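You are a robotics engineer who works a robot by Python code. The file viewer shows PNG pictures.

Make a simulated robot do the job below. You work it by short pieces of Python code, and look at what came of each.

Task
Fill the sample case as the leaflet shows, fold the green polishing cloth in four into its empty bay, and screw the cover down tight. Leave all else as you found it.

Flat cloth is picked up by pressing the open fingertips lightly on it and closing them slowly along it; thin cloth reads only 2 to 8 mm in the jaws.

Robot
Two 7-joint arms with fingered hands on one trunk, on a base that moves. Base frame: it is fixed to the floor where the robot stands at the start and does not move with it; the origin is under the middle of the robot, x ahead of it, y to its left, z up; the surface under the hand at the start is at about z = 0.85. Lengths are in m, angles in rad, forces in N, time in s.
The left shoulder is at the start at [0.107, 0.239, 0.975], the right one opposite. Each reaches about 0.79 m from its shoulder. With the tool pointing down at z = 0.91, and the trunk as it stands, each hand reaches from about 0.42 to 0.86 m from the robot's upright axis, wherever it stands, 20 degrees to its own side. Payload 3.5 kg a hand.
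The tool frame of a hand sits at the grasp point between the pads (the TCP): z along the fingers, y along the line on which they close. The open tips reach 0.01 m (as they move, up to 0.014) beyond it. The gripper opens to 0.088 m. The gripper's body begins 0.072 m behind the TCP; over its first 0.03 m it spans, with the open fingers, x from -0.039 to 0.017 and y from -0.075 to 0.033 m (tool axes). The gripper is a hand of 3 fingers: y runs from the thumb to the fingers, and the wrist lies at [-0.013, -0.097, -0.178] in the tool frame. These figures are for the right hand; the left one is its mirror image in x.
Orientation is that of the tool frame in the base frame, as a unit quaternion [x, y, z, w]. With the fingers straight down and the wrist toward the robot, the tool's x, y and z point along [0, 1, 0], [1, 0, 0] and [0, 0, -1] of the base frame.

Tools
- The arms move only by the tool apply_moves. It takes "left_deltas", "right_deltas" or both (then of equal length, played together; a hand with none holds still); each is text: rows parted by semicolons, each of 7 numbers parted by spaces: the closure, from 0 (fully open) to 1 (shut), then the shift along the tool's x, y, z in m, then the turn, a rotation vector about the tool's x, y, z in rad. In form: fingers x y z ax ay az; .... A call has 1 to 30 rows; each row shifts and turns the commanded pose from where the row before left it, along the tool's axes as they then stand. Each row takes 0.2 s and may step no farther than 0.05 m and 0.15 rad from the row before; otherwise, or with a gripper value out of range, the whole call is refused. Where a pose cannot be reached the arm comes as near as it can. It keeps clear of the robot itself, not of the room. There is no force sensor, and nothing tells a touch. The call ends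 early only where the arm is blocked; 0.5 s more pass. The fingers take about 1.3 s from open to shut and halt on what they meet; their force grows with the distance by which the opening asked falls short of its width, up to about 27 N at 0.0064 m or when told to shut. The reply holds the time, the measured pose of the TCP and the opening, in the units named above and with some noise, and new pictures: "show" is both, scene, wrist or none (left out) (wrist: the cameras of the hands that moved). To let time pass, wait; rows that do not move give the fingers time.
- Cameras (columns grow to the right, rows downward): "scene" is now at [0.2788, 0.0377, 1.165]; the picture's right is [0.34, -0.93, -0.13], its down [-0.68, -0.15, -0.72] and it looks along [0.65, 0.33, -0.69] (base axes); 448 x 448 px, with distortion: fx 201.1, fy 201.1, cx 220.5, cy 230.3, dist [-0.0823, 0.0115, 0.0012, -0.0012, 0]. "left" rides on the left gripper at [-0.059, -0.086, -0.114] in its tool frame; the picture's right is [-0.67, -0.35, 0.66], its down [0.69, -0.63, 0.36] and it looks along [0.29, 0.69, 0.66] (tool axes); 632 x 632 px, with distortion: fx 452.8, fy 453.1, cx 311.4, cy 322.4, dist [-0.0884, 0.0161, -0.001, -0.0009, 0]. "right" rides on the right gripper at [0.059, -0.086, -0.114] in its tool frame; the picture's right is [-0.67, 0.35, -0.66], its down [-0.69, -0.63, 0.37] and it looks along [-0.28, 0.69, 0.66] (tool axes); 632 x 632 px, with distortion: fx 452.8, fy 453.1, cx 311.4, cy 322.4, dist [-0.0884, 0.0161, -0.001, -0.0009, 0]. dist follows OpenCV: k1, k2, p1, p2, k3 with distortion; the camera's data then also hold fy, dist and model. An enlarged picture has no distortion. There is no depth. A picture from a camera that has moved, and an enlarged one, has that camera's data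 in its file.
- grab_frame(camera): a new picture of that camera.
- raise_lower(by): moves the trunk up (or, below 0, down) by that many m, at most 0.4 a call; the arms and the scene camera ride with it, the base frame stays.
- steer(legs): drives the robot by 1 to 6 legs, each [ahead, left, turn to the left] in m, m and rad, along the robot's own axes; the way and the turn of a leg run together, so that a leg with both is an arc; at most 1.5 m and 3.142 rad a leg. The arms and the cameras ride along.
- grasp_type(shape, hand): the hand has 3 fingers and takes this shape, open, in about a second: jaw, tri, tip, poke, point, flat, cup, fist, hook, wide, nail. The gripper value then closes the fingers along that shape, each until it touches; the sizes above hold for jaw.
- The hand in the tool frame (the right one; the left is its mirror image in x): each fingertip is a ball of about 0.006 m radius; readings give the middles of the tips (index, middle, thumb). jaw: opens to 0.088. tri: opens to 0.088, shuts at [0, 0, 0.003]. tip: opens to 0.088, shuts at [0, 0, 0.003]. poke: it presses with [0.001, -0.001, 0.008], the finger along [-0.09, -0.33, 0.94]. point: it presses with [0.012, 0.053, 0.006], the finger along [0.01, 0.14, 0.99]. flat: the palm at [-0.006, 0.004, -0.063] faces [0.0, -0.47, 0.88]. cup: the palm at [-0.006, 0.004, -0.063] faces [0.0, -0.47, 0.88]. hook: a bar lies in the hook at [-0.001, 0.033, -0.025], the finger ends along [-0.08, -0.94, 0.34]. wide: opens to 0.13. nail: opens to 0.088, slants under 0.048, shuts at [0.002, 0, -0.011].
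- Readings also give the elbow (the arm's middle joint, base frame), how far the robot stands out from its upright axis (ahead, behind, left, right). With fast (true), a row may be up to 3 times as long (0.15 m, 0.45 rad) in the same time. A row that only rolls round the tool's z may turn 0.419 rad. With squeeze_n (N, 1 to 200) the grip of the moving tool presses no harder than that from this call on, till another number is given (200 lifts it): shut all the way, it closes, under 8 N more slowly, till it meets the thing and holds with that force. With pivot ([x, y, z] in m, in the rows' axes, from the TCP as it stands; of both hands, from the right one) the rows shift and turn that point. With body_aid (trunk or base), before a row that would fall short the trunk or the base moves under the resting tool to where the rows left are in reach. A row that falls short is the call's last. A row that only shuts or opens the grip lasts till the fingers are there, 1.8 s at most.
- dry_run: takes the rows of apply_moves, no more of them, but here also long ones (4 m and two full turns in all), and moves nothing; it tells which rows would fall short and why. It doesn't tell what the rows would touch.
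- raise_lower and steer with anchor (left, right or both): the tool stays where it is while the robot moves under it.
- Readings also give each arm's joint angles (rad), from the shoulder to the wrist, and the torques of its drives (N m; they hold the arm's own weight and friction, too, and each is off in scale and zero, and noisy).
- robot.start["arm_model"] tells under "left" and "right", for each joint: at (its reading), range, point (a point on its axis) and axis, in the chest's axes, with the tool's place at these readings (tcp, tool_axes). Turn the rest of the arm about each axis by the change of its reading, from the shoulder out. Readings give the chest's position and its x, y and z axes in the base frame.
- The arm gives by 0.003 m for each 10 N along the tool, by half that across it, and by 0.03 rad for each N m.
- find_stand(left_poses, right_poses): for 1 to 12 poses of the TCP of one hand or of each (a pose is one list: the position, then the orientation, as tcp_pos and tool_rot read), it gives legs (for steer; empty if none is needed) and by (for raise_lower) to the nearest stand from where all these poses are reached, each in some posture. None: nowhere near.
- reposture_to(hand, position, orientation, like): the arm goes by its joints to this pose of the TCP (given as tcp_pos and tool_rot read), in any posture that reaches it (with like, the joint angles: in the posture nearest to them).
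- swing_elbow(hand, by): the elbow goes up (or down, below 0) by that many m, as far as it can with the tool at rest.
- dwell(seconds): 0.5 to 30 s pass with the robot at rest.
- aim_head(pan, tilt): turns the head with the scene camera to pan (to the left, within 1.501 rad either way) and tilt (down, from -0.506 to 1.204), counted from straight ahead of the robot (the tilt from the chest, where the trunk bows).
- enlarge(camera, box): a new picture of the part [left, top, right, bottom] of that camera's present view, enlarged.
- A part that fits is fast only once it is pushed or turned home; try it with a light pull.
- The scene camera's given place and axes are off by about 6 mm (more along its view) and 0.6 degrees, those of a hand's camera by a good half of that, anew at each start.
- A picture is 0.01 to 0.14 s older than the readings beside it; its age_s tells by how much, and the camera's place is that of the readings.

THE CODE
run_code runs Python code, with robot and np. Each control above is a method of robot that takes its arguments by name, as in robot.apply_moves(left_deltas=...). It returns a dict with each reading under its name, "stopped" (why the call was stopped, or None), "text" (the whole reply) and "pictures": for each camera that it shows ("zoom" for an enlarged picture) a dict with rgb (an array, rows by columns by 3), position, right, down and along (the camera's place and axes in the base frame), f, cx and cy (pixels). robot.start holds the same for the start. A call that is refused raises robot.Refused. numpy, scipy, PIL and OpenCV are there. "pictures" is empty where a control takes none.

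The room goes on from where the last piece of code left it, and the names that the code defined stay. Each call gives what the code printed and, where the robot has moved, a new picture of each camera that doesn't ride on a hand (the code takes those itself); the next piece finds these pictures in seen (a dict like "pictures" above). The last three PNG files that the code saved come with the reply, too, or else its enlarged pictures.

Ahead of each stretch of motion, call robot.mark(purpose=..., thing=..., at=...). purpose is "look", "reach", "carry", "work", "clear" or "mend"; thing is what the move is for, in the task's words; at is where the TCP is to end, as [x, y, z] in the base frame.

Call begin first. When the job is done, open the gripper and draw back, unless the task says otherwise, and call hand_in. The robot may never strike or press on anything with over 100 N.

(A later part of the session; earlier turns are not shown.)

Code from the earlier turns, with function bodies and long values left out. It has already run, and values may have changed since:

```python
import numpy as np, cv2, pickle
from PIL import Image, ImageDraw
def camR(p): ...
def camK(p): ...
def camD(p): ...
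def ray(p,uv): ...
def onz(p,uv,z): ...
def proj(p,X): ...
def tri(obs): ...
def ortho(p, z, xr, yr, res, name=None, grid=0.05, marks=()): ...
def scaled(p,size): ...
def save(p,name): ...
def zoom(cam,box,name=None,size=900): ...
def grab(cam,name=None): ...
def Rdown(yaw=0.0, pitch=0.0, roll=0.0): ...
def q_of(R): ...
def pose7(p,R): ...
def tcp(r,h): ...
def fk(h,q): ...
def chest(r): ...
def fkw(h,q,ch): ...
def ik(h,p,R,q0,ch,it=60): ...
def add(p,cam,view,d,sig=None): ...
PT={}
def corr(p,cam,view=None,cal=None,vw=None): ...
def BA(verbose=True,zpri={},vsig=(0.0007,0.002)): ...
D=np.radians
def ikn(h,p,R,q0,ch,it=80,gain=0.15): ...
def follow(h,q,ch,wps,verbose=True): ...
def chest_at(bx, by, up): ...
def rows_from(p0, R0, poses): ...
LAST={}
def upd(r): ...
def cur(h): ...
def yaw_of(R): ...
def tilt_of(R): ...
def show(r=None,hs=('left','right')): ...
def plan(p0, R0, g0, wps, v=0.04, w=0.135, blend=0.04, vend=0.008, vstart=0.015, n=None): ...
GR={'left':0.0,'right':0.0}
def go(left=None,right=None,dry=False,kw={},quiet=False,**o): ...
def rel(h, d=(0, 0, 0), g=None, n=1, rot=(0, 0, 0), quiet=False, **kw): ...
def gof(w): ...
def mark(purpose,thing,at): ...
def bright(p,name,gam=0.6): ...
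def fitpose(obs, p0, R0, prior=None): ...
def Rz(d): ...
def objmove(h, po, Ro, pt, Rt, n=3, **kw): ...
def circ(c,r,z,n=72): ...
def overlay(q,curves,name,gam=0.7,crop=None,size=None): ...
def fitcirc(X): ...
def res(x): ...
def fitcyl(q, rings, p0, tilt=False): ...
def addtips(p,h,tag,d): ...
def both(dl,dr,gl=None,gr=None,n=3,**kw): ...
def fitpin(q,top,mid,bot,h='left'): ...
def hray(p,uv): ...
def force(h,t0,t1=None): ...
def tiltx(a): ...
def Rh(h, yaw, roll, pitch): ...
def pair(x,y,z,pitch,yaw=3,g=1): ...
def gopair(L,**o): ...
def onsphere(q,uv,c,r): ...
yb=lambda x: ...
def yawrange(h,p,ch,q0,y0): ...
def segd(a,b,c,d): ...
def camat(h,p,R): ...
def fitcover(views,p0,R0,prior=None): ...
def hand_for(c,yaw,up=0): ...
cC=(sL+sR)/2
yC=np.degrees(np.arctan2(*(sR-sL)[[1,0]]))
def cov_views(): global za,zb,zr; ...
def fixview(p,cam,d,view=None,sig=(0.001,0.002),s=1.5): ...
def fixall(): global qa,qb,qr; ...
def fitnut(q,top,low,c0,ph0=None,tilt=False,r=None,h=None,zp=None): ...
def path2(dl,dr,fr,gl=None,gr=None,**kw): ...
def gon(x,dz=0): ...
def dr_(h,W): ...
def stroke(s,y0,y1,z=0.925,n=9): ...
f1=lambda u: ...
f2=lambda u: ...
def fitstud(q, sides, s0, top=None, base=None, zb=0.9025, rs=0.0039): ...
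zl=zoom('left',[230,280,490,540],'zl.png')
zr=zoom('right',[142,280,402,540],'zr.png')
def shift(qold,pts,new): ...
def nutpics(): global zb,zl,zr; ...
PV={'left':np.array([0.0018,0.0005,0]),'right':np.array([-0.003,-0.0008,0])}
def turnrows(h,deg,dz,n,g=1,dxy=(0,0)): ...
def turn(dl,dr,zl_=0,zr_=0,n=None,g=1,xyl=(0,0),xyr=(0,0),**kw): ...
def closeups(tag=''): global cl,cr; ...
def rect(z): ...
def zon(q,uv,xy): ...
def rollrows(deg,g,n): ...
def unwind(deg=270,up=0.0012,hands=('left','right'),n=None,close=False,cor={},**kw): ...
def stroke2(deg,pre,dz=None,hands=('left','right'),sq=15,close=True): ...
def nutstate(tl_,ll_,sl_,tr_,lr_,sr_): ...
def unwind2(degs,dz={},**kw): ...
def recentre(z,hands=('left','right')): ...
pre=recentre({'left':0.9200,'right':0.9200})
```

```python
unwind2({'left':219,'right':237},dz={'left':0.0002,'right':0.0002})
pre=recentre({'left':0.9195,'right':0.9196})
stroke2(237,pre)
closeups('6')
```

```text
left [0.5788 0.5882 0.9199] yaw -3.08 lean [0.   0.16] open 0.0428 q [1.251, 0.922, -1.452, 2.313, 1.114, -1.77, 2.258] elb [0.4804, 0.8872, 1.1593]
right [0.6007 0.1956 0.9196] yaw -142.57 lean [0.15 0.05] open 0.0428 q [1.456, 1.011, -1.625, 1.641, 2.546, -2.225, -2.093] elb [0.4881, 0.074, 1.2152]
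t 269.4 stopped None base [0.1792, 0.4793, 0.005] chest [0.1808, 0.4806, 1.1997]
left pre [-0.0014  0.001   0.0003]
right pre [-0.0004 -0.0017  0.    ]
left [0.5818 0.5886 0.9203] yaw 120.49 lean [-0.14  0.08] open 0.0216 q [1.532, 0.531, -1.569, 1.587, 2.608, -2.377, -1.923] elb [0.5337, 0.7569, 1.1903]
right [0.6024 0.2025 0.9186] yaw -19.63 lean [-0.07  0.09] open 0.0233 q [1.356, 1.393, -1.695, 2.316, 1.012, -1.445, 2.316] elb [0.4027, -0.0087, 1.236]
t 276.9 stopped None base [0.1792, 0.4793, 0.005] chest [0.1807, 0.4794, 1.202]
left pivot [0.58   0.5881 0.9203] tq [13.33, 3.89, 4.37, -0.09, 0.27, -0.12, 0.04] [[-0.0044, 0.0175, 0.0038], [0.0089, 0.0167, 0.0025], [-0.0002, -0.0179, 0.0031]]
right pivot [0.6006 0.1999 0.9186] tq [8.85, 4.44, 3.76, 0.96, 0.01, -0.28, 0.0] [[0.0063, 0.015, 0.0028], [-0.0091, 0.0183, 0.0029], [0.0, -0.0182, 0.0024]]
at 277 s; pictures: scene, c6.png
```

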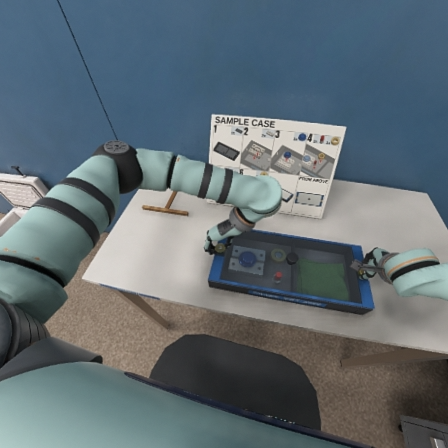

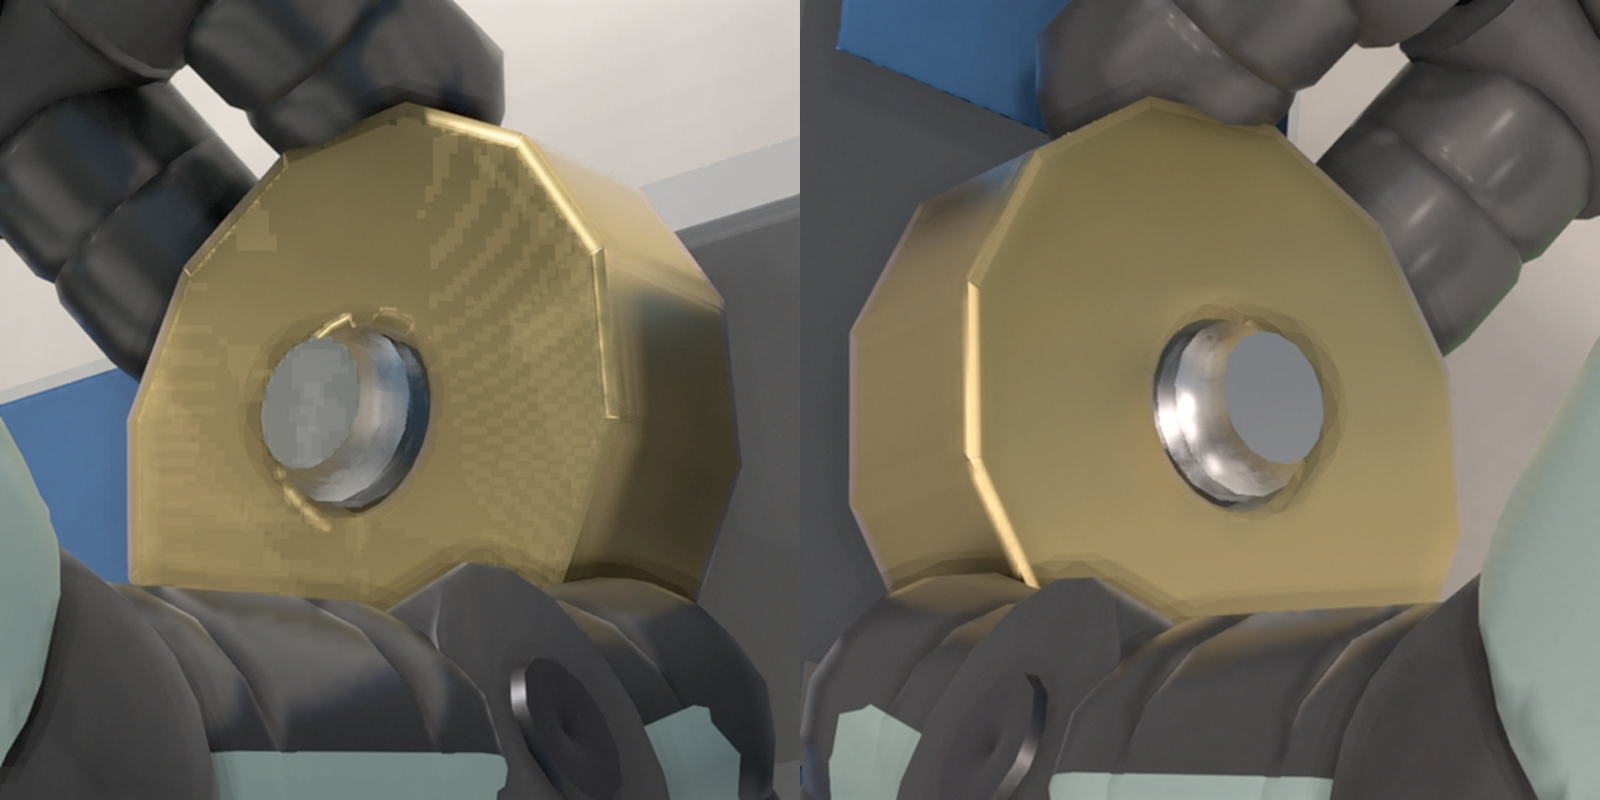

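```python
ns=nutstate([(405,102),(523,133),(605,250),(618,418),(129,579),(129,419),(185,271),(286,153)],[(641,191),(724,305),(741,465)],(310,402),
 [(1149,97),(1035,150),(968,281),(966,459),(1277,127),(1380,229),(1447,373),(1461,535)],[(920,207),(851,334),(850,503)],(1274,398))
```

```text
nut [0.5812 0.5881 0.9255] phase -9.0 r 0.0149 h 0.0089 axis lean [-0.  0.] rms 1.4
left in tool [ 0.0008 -0.0001 -0.0052] hand minus flat -5.5 stud over nut 3.19 mm
nut [0.5998 0.1984 0.9242] phase -3.4 r 0.0149 h 0.0089 axis lean [0. 0.] rms 1.5
right in tool [-0.0047 -0.0011 -0.0056] hand minus flat -1.3 stud over nut 3.30 mm
at 277 s; pictures: none, as the robot has not moved
```

```python
unwind2({'left':245,'right':241},dz={'left':0.0007,'right':0.0})
pre=recentre({'left':0.9188,'right':0.9190})
stroke2(237,pre)
closeups('7')
```

```text
left [0.5798 0.5865 0.9186] yaw 5.51 lean [ 0.08 -0.08] open 0.0398 q [1.309, 0.867, -1.504, 2.285, 1.204, -1.883, 2.485] elb [0.4932, 0.87, 1.1643]
right [0.6025 0.197  0.9183] yaw -138.77 lean [-0.36  0.04] open 0.0407 q [1.485, 1.0, -1.667, 1.653, 2.52, -2.203, -2.154] elb [0.4884, 0.0763, 1.2214]
t 282.2 stopped None base [0.1792, 0.4793, 0.005] chest [0.1798, 0.4806, 1.2004]
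left pre [-0.0001  0.0003 -0.0002]
right pre [-0.0003  0.     -0.0006]
left [0.5829 0.5902 0.9186] yaw 128.17 lean [-0.32 -0.11] open 0.0218 q [1.553, 0.538, -1.593, 1.548, 2.648, -2.307, -1.892] elb [0.5346, 0.763, 1.1944]
right [0.6017 0.2021 0.9208] yaw -15.28 lean [0.66 0.07] open 0.0215 q [1.382, 1.424, -1.735, 2.33, 0.946, -1.365, 2.244] elb [0.3969, -0.0134, 1.2413]
t 289.4 stopped None base [0.1792, 0.4794, 0.005] chest [0.1795, 0.4794, 1.1993]
left pivot [0.5812 0.5895 0.9186] tq [15.48, 3.95, 5.08, -1.53, -0.51, -0.63, 0.09] [[-0.0054, 0.0174, 0.0022], [0.0091, 0.0167, 0.0028], [-0.0012, -0.0184, 0.0023]]
right pivot [0.6001 0.1994 0.9208] tq [9.39, 3.72, 4.16, 1.77, 0.12, -0.01, 0.07] [[0.0042, 0.0161, 0.0035], [-0.0101, 0.0172, 0.0039], [0.0015, -0.0182, 0.0023]]
at 289 s; pictures: scene, c7.png
```

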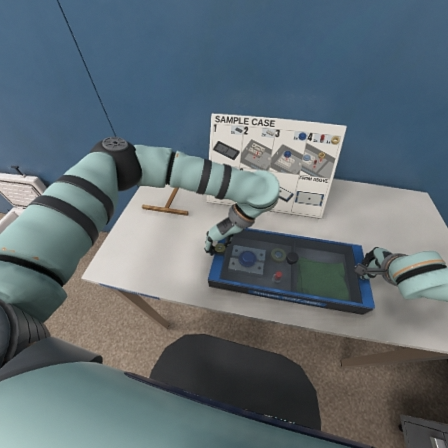

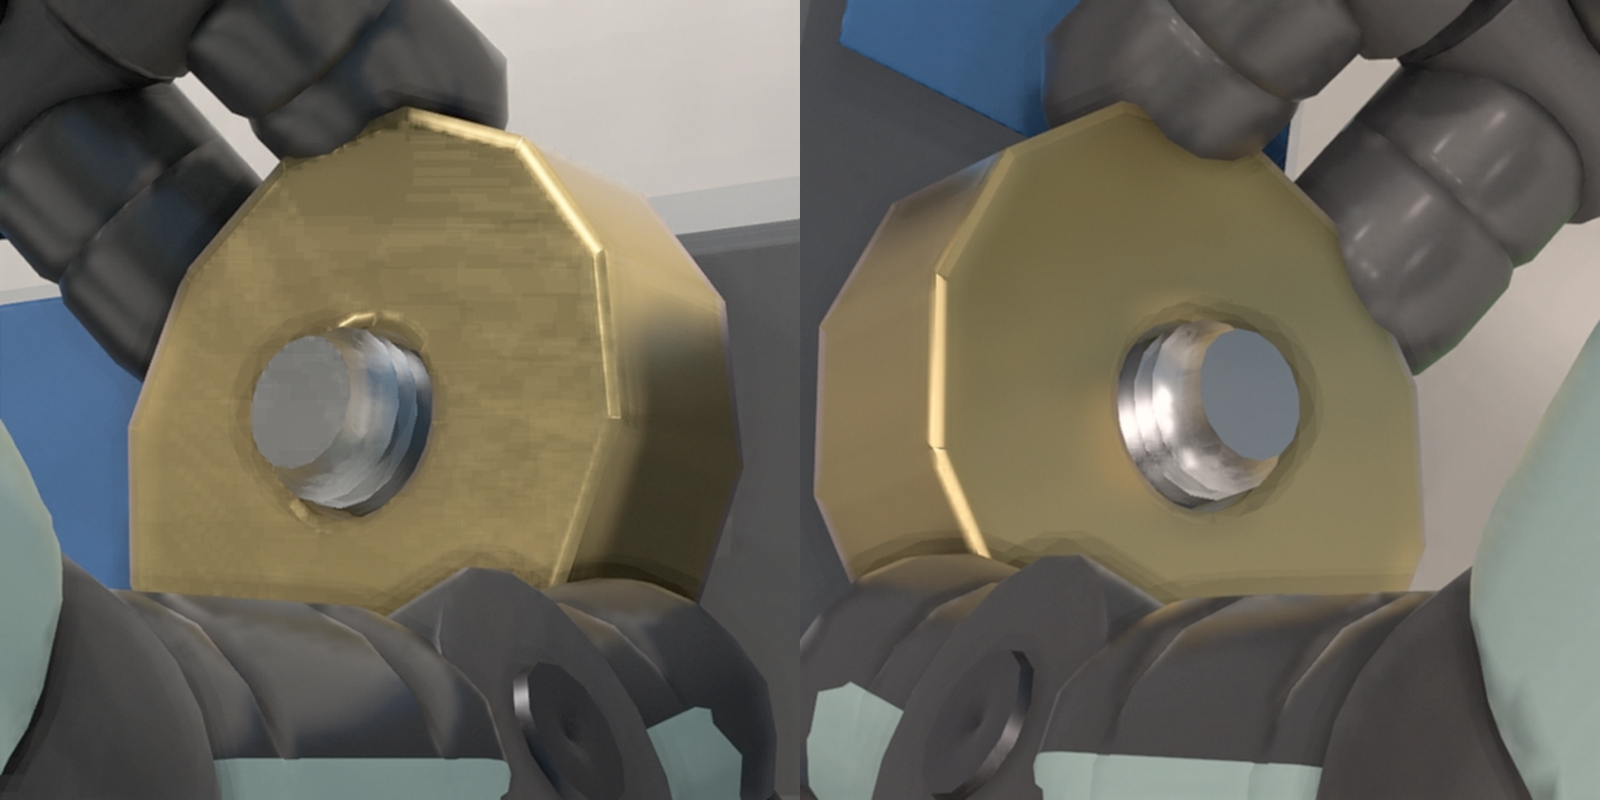

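```python
ns=nutstate([(408,106),(525,136),(607,250),(620,418),(131,583),(130,427),(187,272)],[(643,193),(725,302),(743,464)],(300,402),
 [(1122,101),(1006,151),(933,273),(930,447),(1418,378),(1425,543)],[(893,203),(821,326),(815,496)],(1250,394))
```

```text
nut [0.5809 0.5891 0.9241] phase -0.7 r 0.0149 h 0.0089 axis lean [0. 0.] rms 1.2
left in tool [ 0.0023  0.0004 -0.0054] hand minus flat -6.1 stud over nut 3.94 mm
nut [0.5997 0.1993 0.9238] phase -0.5 r 0.0149 h 0.0089 axis lean [-0.  0.] rms 2.3
right in tool [-0.0033 -0.0012 -0.003 ] hand minus flat 0.2 stud over nut 3.99 mm
at 289 s; pictures: none, as the robot has not moved
```

```python
unwind2({'left':244,'right':240},dz={'left':0.0,'right':0.0016})
pre=recentre({'left':0.9184,'right':0.9182})
stroke2(237,pre)
closeups('8')
```

```text
left [0.5819 0.5863 0.9181] yaw 12.50 lean [-0.22 -0.27] open 0.041 q [1.351, 0.829, -1.534, 2.26, 1.299, -1.972, 2.658] elb [0.4993, 0.8544, 1.1708]
right [0.6017 0.1976 0.9181] yaw -135.28 lean [ 0.21 -0.09] open 0.0408 q [1.482, 1.002, -1.665, 1.681, 2.48, -2.201, -2.18] elb [0.4892, 0.0753, 1.2225]
t 294.9 stopped None base [0.1792, 0.4793, 0.005] chest [0.1807, 0.4816, 1.2008]
left pre [ 0.0003 -0.0012 -0.0003]
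right pre [ 0.0005 -0.0003 -0.0001]
left [0.5796 0.5931 0.9202] yaw 135.18 lean [0.11 0.04] open 0.0002 q [1.566, 0.55, -1.614, 1.529, 2.669, -2.239, -1.857] elb [0.5359, 0.7616, 1.2015]
right [0.601  0.2046 0.9221] yaw -12.50 lean [0.52 0.27] open 0.0 q [1.328, 1.447, -1.677, 2.327, 0.929, -1.314, 2.154] elb [0.3885, -0.0146, 1.2373]
t 302.6 stopped None base [0.1792, 0.4793, 0.005] chest [0.1788, 0.483, 1.2003]
left pivot [0.578  0.5922 0.9202] tq [13.42, 1.46, 5.72, -0.52, 0.1, 0.36, -0.15] [[-0.0048, 0.0068, 0.0051], [0.0087, 0.0029, 0.0036], [-0.0017, 0.0001, 0.0015]]
right pivot [0.5996 0.2018 0.9221] tq [6.06, 4.53, 1.59, -0.03, 0.4, -0.01, -0.01] [[0.0033, -0.0005, 0.0027], [-0.0093, -0.0008, 0.0008], [-0.0006, -0.0028, 0.0001]]
at 303 s; pictures: scene, c8.png
```

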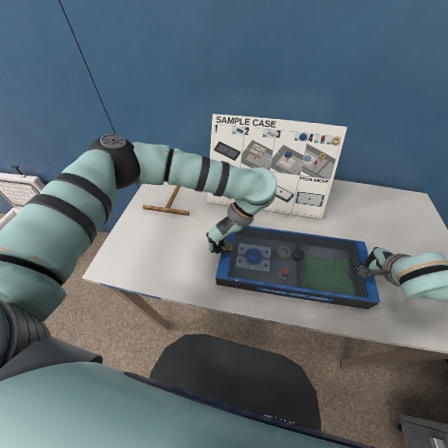

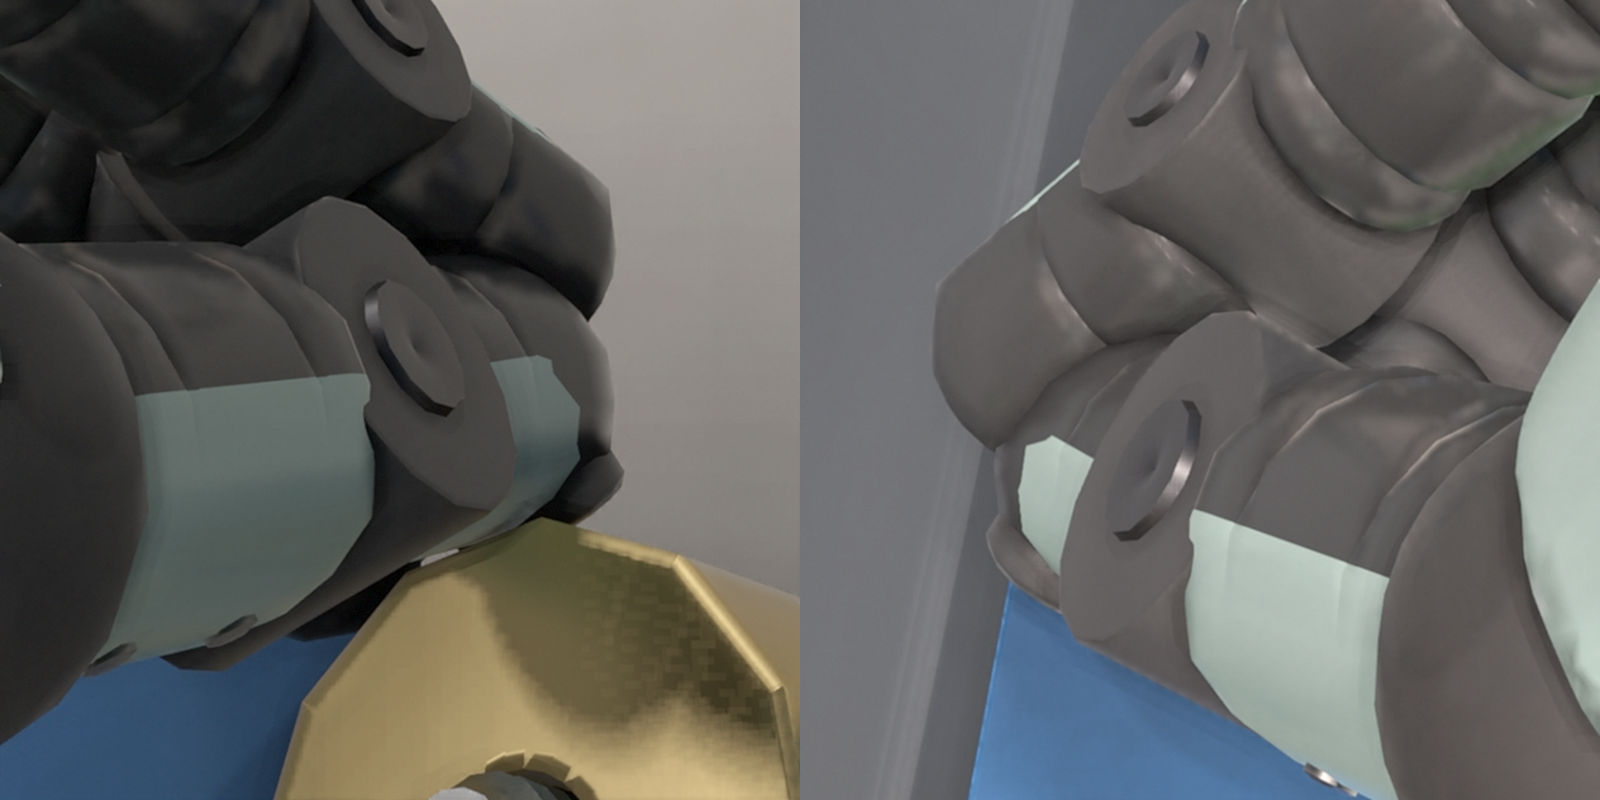

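```python
za=zoom('scene',[200,205,310,315],'za.png');bright(za,'za.png',0.65)
zb=zoom('scene',[295,215,405,325],'zb.png');bright(zb,'zb.png',0.65)
pl=grab('left');pr=grab('right')
Image.fromarray((255*(np.hstack([pl['rgb'],pr['rgb']])/255.)**0.7).astype(np.uint8)).save('lr.png')
```

```text
at 303 s; pictures: za.png, zb.png, lr.png
```

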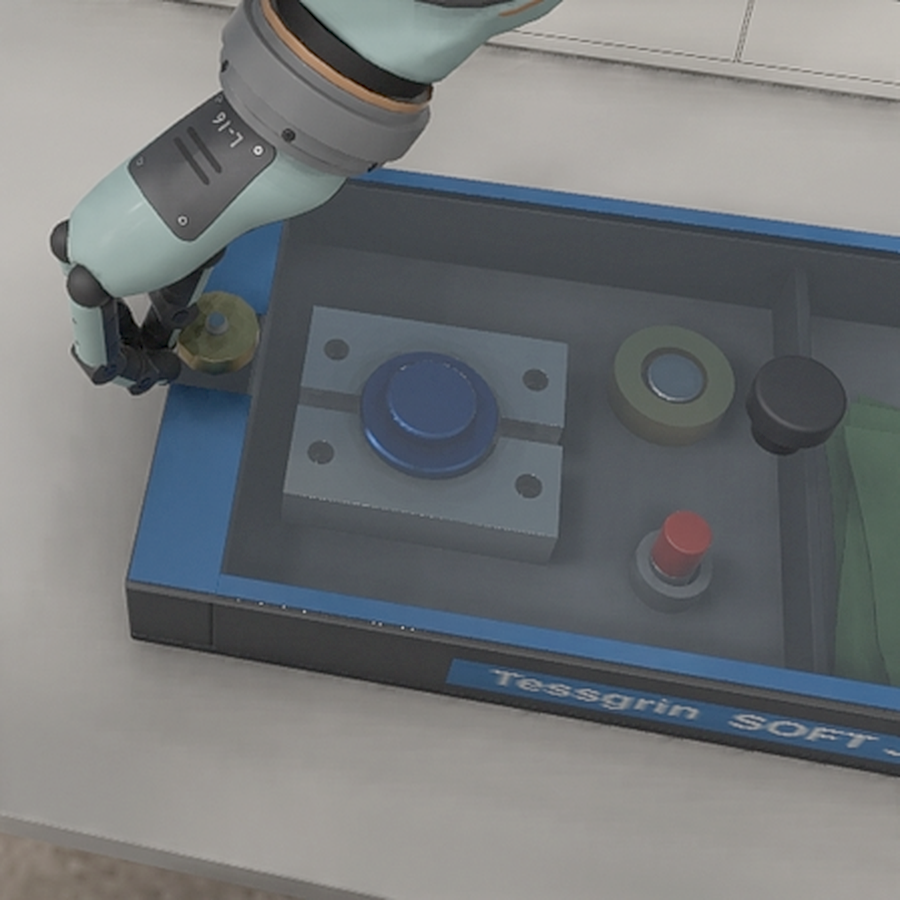

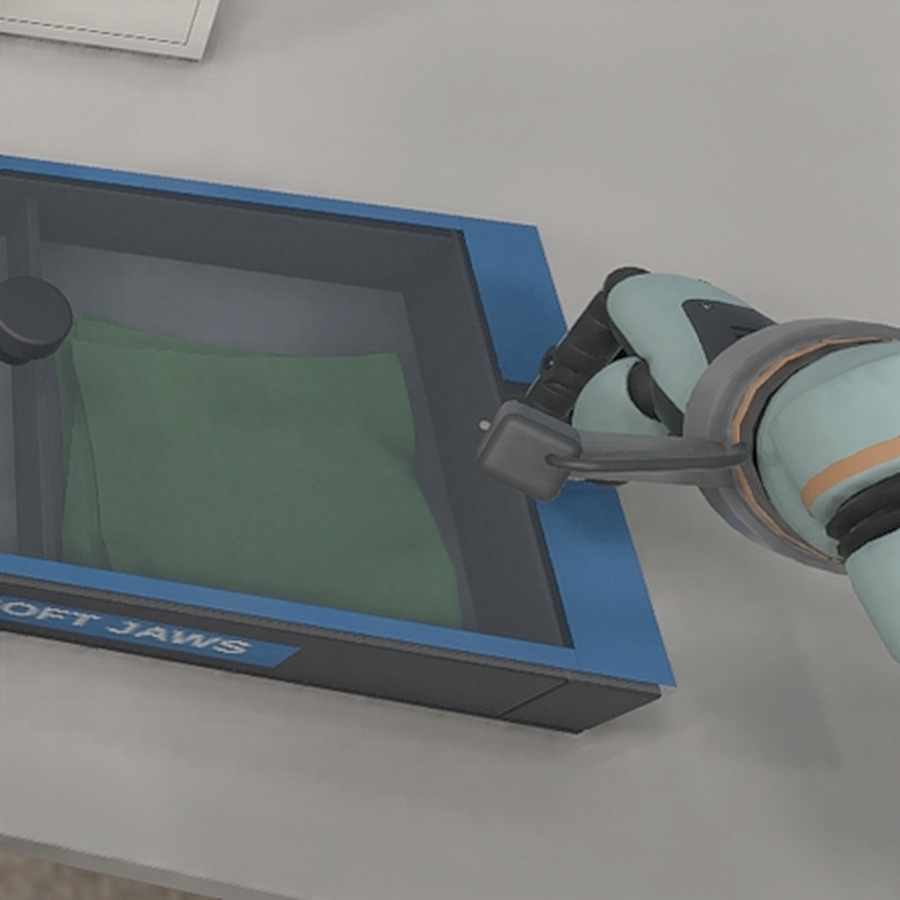

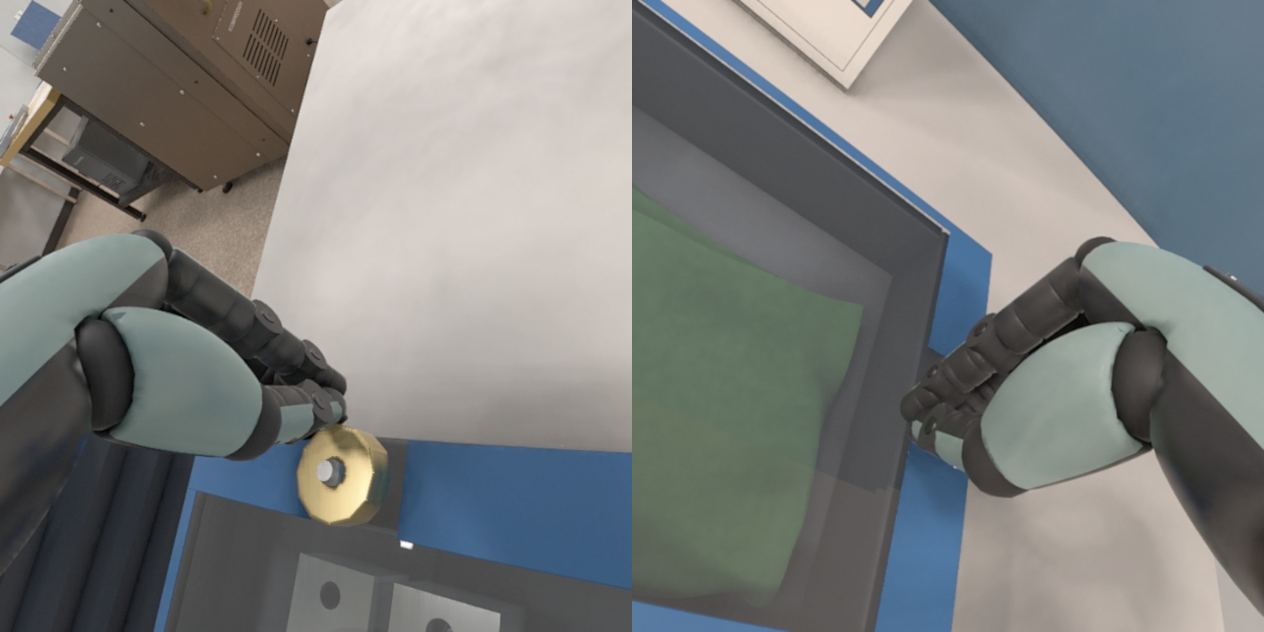

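```python
qa=corr(za,'scene','S61');qb=corr(zb,'scene','S61');ql=corr(pl,'left');qr=corr(pr,'right')
pc2,Rc2=fitcover([(qa,{'vNR':(129,580),'nRo':(170,386),'nRi':(249,395)}),(qb,{'vFL':(537,226),'vFR':(677,686),'fLi':(504,380)})],np.array([0.6,0.37,0.907]),Rz(yC))
print('moved',np.round(pc2[:2]-cC[:2],4),np.linalg.norm(pc2[:2]-cC[:2]))
print('stud L',onz(qa,(217,321),0.9264),onz(ql,(325,470),0.9264))
print('cNL',onz(qa,(126,583),0.9012),PT['cNL'],'cNR',onz(qb,(661,692),0.9012),PT['cNR'])
cl=zoom('left',[285,415,395,535],'cl.png',size=900)
```

```text
fit residuals [-0.9 -0.4  0.8 -1.1  0.5  1.8 -0.8 -0.2  0.   1.   0.4 -1.2]
cover [0.6053 0.3794 0.9077] yaw -85.77 far end up 0.41 left side up -0.21 deg
hN [0.591  0.5732 0.9063]
hF [0.6197 0.1855 0.909 ]
moved [ 0.0146 -0.0148] 0.020798917977007968
stud L [0.5904 0.5736 0.9264] [0.5924 0.5744 0.9264]
cNL [0.499  0.5817 0.9012] [0.4882 0.5977 0.9011] cNR [0.5298 0.1644 0.9012] [0.5107 0.1804 0.901 ]
at 303 s; pictures: cl.png
```

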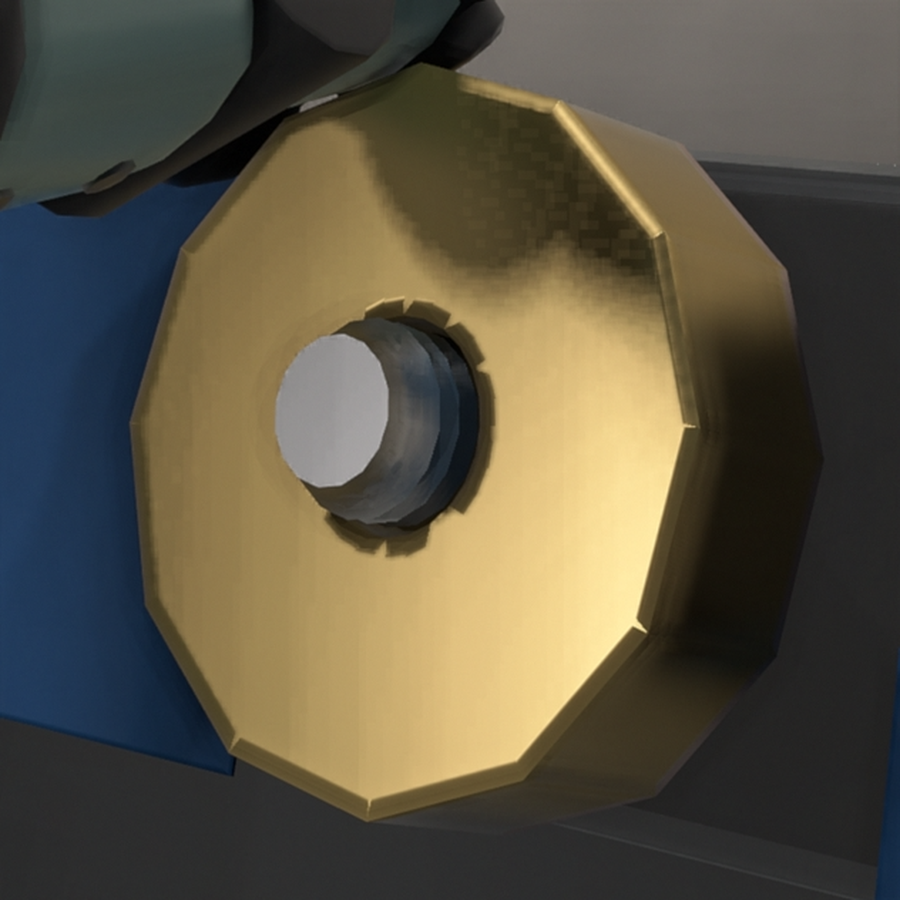

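```python
q=corr(cl,'left')
xl,_=fitnut(q,[(422,62),(562,101),(664,235),(696,427),(647,631),(526,780),(367,820),(229,750),(146,603),(130,426),(182,251),(288,115)],[(683,143),(787,270),(823,460),(777,655),(654,796)],np.array([0.591,0.574,0.922]),r=0.01485,h=0.009)
print('stud over nut',1000*(zon(q,(332,411),xl)-xl[2]))
for h in('left','right'):
    p,R=cur(h);print(h,p,np.round(p+np.array(LAST[h+'_fingertips'])@R.T,4))
print(force('left',np.array([13.26,3.71,4.66,0.77,0.49,-0.02,0.03])),force('right',np.array([8.85,4.44,3.76,0.96,0.01,-0.28,0.0])))
```

```text
nut [0.5925 0.5742 0.9227] phase 10.4 r 0.0149 h 0.0090 axis lean [-0.  0.] rms 1.8
stud over nut 4.122957822147555
left [0.5796 0.5931 0.9202] [[0.5782 0.6013 0.9151]
 [0.5714 0.589  0.9166]
 [0.5807 0.5944 0.9187]]
right [0.601  0.2046 0.9221] [[0.6013 0.2079 0.9194]
 [0.5982 0.1957 0.9212]
 [0.5981 0.2046 0.922 ]]
[-3.7143  5.2096  3.3125] [-2.4738  0.0291  9.1583]
at 303 s; pictures: none, as the robot has not moved
```

```python
sL2=np.array([0.5915,0.574,0.9264]);sR2=np.array([0.6197,0.1862,0.9264])
mark('mend','brass nuts',(sL2[0],sL2[1],0.918))
pL,RL=cur('left');pR,RR_=cur('right')
RLn=Rdown(D(180));RRn=Rdown(D(28))
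WL=[(0.95,pL+[0,0,0.022],Rdown(D(140))),(0.48,np.r_[sL2[:2],0.942]-RLn@PV['left'],RLn)]
WR=[(0.95,pR+[0,0,0.022],Rdown(D(-8))),(0.48,np.r_[sR2[:2],0.943]-RRn@PV['right'],RRn)]
go(left=WL,right=WR,v=0.02,w=0.14,blend=0.008,dry=True)
t=robot.dry_run(left_deltas=rows_from(pL,RL,plan(pL,RL,1,WL,v=0.02,w=0.14,blend=0.008)))['text']
if 'every row' in t:
    go(left=WL,right=WR,v=0.02,w=0.14,blend=0.008)
    nutpics()
```

```text
7 rows
every row is in reach
left fingertips at the last pose, as now bent (base frame): [[0.587, 0.579, 0.936], [0.592, 0.565, 0.938], [0.594, 0.576, 0.94]]
right fingertips at the last pose, as now bent (base frame): [[0.617, 0.189, 0.937], [0.622, 0.177, 0.939], [0.617, 0.183, 0.94]]
left [0.5942 0.5728 0.9411] yaw -179.51 lean [-0.16  0.16] open 0.0407 q [1.571, 0.63, -1.593, 1.398, 2.831, -1.937, -1.529] elb [0.5281, 0.7872, 1.2104]
right [0.619  0.1853 0.9388] yaw 28.40 lean [-0.51 -0.63] open 0.0427 q [1.431, 1.606, -1.763, 2.136, 1.19, -0.541, 0.812] elb [0.3511, -0.0306, 1.268]
t 304.5 stopped None base [0.1792, 0.4794, 0.005] chest [0.18, 0.48, 1.2007]
at 305 s; pictures: scene, zl.png, zr.png, zb.png
```

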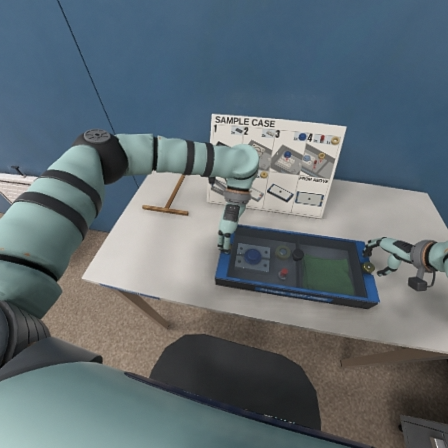

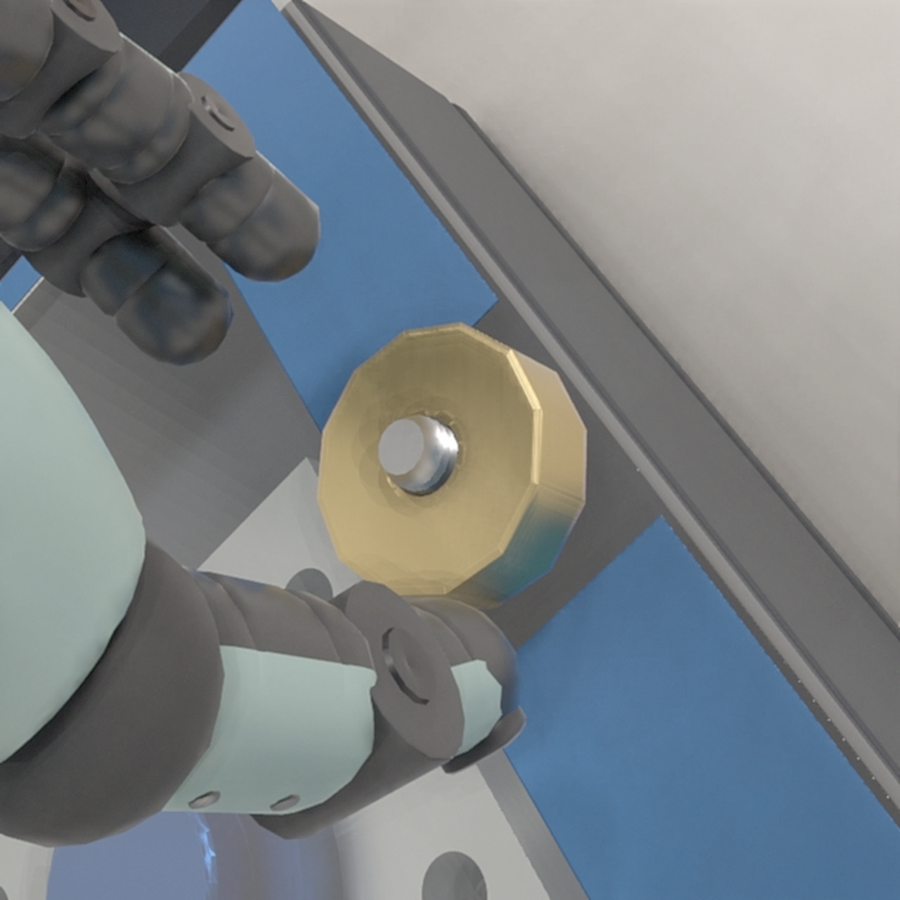

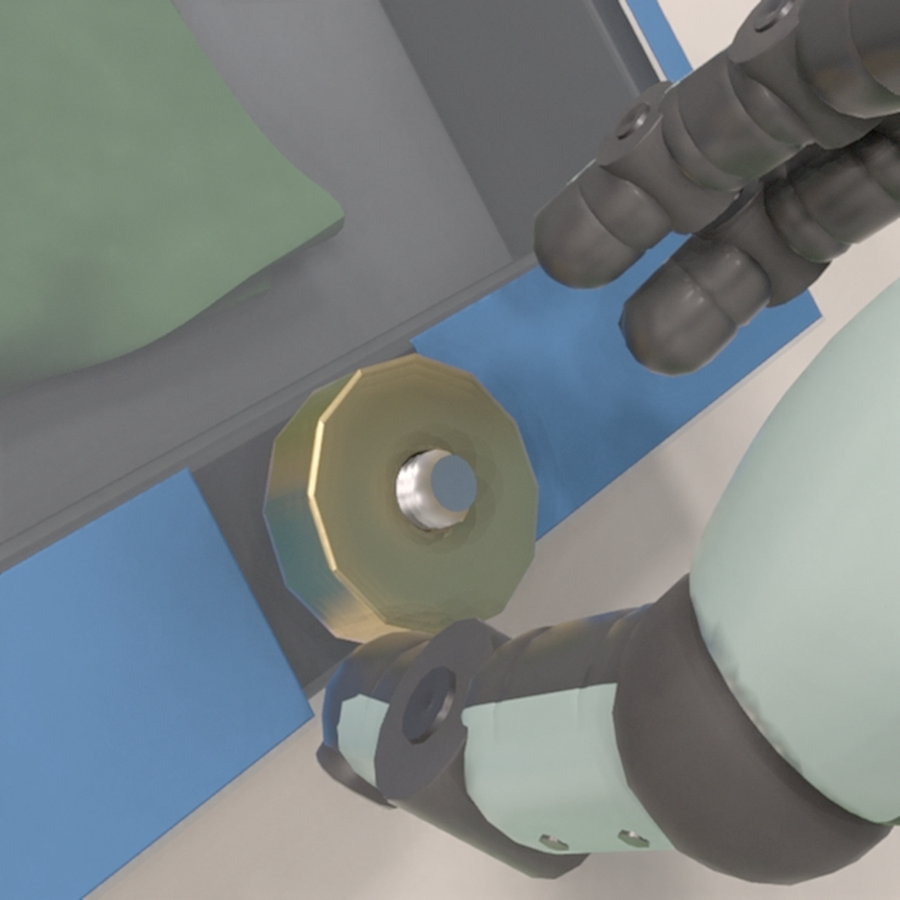

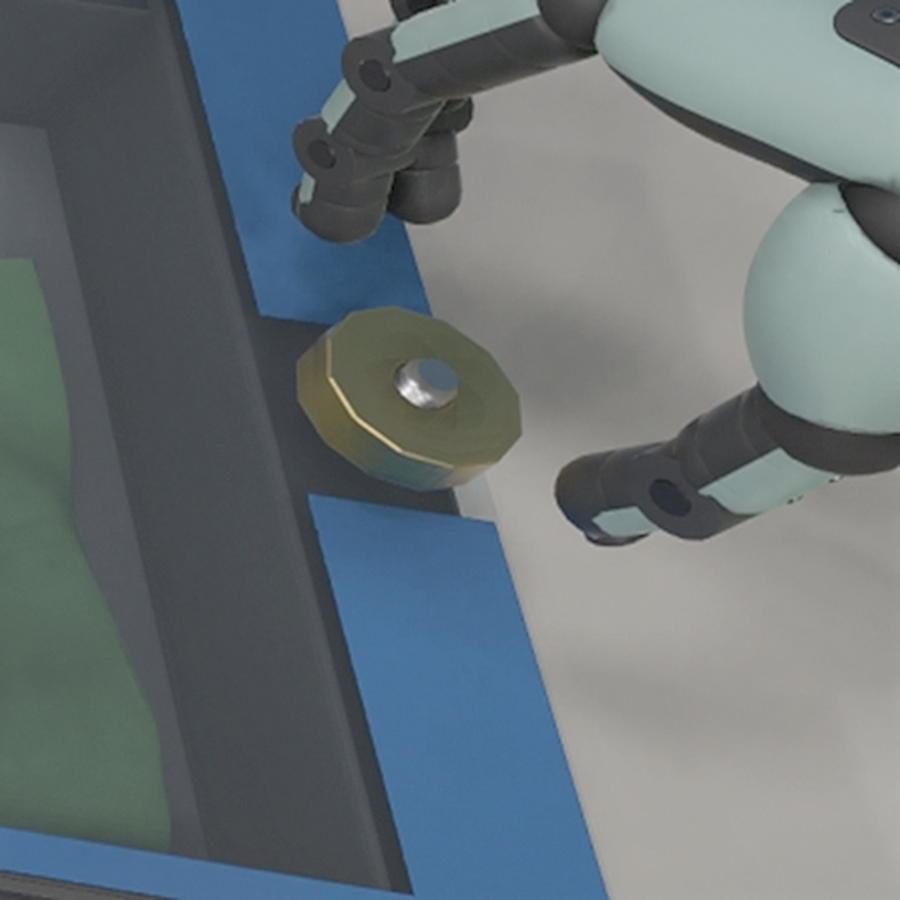

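```python
ql=corr(zl,'left');qr=corr(zr,'right');qb=corr(zb,'scene','S61')
x1,_=fitnut(ql,[(404,331),(461,323),(513,349),(540,409),(538,483),(502,551),(444,595),(339,561),(318,497),(322,429),(355,370)],[(558,373),(585,429),(584,503),(550,569)],np.r_[sL2[:2],0.9223],r=0.01485,h=0.009)
x2,_=fitnut(qr,[(415,353),(358,370),(317,421),(309,497),(332,570),(385,624),(472,375),(516,424),(539,490),(535,558),(504,610)],[(314,391),(274,442),(264,513),(285,585),(333,637)],np.r_[sR2[:2],0.9223],r=0.01485,h=0.009)
print('stud over nut',1000*(zon(ql,(402,446),x1)-x1[2]),1000*(zon(qr,(454,483),x2)-x2[2]))
print('cover z vs nut top L',[np.round(onz(ql,u,x1[2]-0.015),4) for u in[(497,299),(664,516)]],'R',[np.round(onz(qr,u,x2[2]-0.015),4) for u in[(410,340),(188,469),(313,714),(822,316)]])
for h,x in(('left',x1),('right',x2)):
    p,R=cur(h);print(h,'nut top in tool',np.round(R.T@(x[:3]-p),4),'hand minus flat',round((yaw_of(R)-np.degrees(x[3]))%30-15,1))
```

```text
nut [0.5907 0.5752 0.9232] phase 10.2 r 0.0149 h 0.0090 axis lean [-0.  0.] rms 1.1
nut [0.6183 0.1846 0.9239] phase 8.2 r 0.0149 h 0.0090 axis lean [-0.  0.] rms 1.2
stud over nut 3.8545424545693985 4.159515060648822
cover z vs nut top L [array([0.5711, 0.5866, 0.9082]), array([0.6057, 0.5894, 0.9082])] R [array([0.636 , 0.2002, 0.9089]), array([0.6022, 0.1973, 0.9089]), array([0.6043, 0.1688, 0.9089]), array([0.7131, 0.1772, 0.9089])]
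left nut top in tool [-0.0024  0.0034  0.0179] hand minus flat 5.3
right nut top in tool [-0.0002 -0.0008  0.015 ] hand minus flat 5.2
at 305 s; pictures: none, as the robot has not moved
```

```python
pL,RL=cur('left');pR,RR_=cur('right')
path2(RL@np.array([-0.0040,0.0028,0.0229]),RR_@np.array([0.0032,0.0004,0.0200]),[(0.8,0.3),(1,0.7),(1,1)],gl=0.5,gr=0.5)
closeups('9')
```

```text
left [0.5897 0.5783 0.9178] yaw -179.60 lean [-0.16 -0.  ] open 0.0443 q [1.52, 0.627, -1.592, 1.398, 2.772, -1.908, -1.553] elb [0.5285, 0.7874, 1.1951]
right [0.6179 0.1884 0.9186] yaw 28.41 lean [-0.45 -0.53] open 0.0431 q [1.398, 1.566, -1.785, 2.121, 1.063, -0.513, 0.908] elb [0.3592, -0.0249, 1.2579]
t 306.1 stopped None base [0.1792, 0.4793, 0.005] chest [0.18, 0.4799, 1.2008]
at 306 s; pictures: scene, c9.png
```

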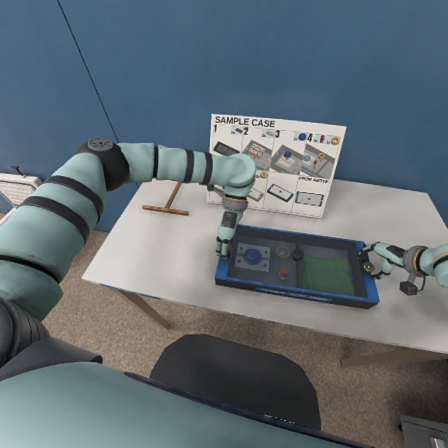

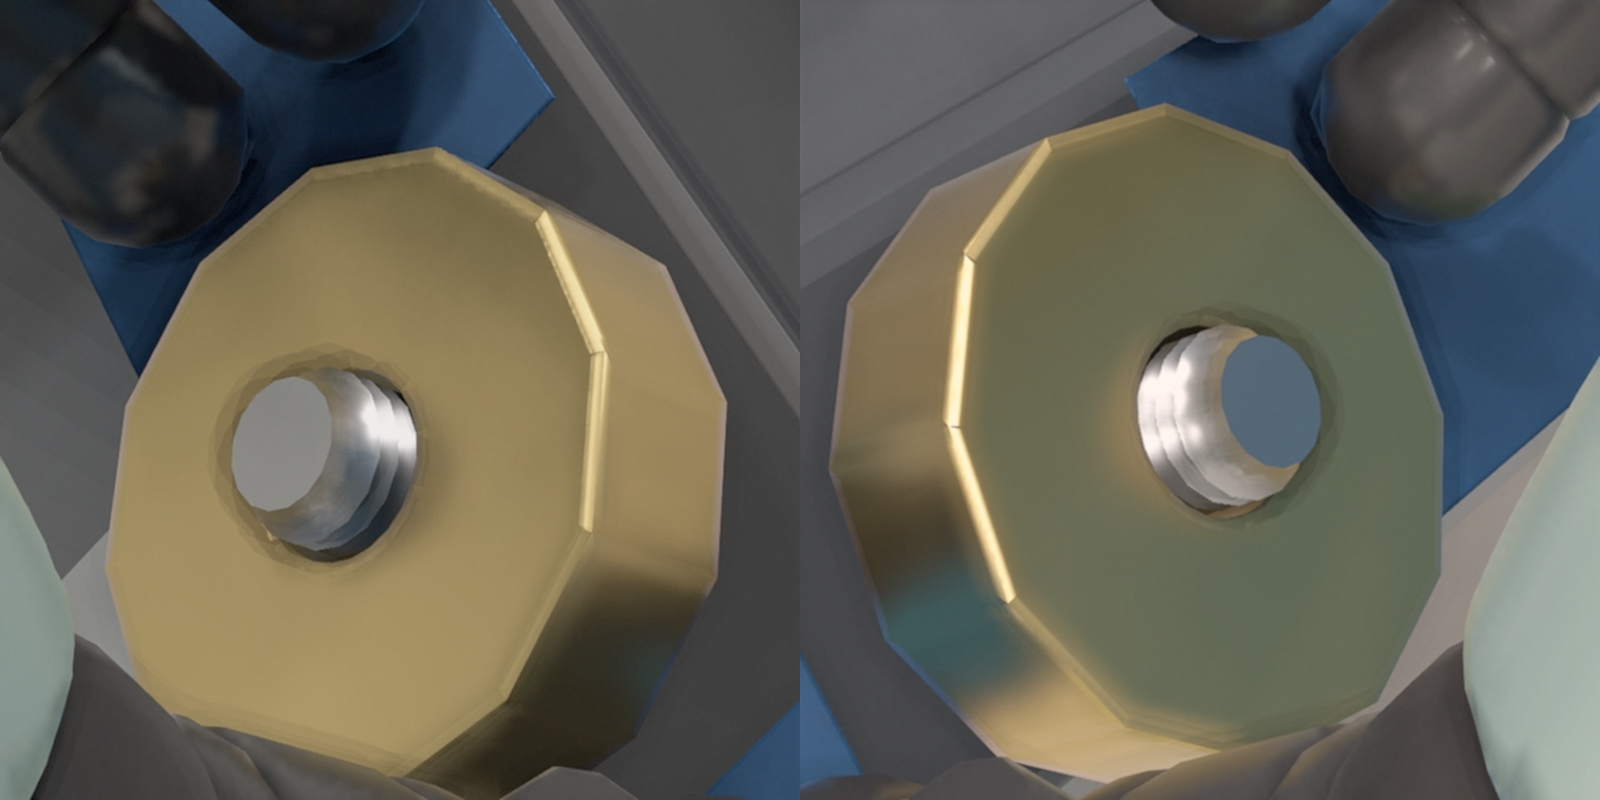

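```python
ns=nutstate([(440,147),(547,211),(607,351),(592,531),(508,703),(106,569),(125,406),(199,265),(312,167)],[(667,265),(727,403),(716,581)],(282,443),
 [(1166,102),(1046,137),(964,251),(945,424),(1006,604),(1289,151),(1390,264),(1443,416),(1441,575),(1379,703)],[(931,189),(848,303),(830,469),(885,640)],(1271,401))
pre={}
for h,t in(('left',(0.002,0.0003,-0.0052)),('right',(-0.0036,-0.0012,-0.005))):
    p,R=cur(h);pre[h]=np.clip(0.8*(R.T@(ns[h][:3]-p)-t),[-.003,-.003,-0.001],[.003,.003,0.0006])
print(pre)
r=upd(robot.apply_moves(**{h+'_deltas':'0.58 %.5f %.5f %.5f 0 0 0; 0.62 0 0 0 0 0 0; 1 0 0 0 0 0 0'%tuple(pre[h]) for h in pre},squeeze_n=26));GR['left']=GR['right']=1;show(r)
tqL=np.array(LAST['left_joint torques']);tqR=np.array(LAST['right_joint torques']);print(tqL,tqR,LAST['left_fingertips'],LAST['right_fingertips'])
closeups('10')
```

```text
nut [0.5923 0.5757 0.924 ] phase 10.5 r 0.0149 h 0.0089 axis lean [0. 0.] rms 1.3
left in tool [ 0.0026 -0.0026 -0.0062] hand minus flat 4.9 stud over nut 4.02 mm
nut [0.6176 0.1853 0.9242] phase 8.0 r 0.0149 h 0.0089 axis lean [-0.  0.] rms 1.0
right in tool [-0.0026 -0.0018 -0.0055] hand minus flat 5.4 stud over nut 4.02 mm
{'left': array([ 0.0005, -0.0023, -0.0008]), 'right': array([ 0.0008, -0.0005, -0.0004])}
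left [0.591  0.5846 0.918 ] yaw -179.60 lean [-0.16 -0.  ] open 0.0158 q [1.522, 0.623, -1.592, 1.386, 2.777, -1.918, -1.557] elb [0.5285, 0.7874, 1.1951]
right [0.6146 0.1951 0.9227] yaw 28.40 lean [-0.51 -0.63] open 0.0189 q [1.398, 1.564, -1.782, 2.128, 1.059, -0.518, 0.92] elb [0.3622, -0.026, 1.2558]
t 308.4 stopped None base [0.1791, 0.4796, 0.007] chest [0.1793, 0.4851, 1.1998]
[17.32  1.82  7.59 -1.44  0.52  1.05 -0.2 ] [ 8.    6.57  3.36 -2.31 -0.4  -0.98 -0.12] [[-0.0047, 0.0051, -0.0006], [0.0079, 0.0142, 0.0032], [-0.005, 0.0022, -0.005]] [[0.0039, 0.0043, -0.0007], [-0.0107, 0.015, 0.0016], [0.0057, -0.0042, -0.0021]]
at 309 s; pictures: scene, c10.png
```

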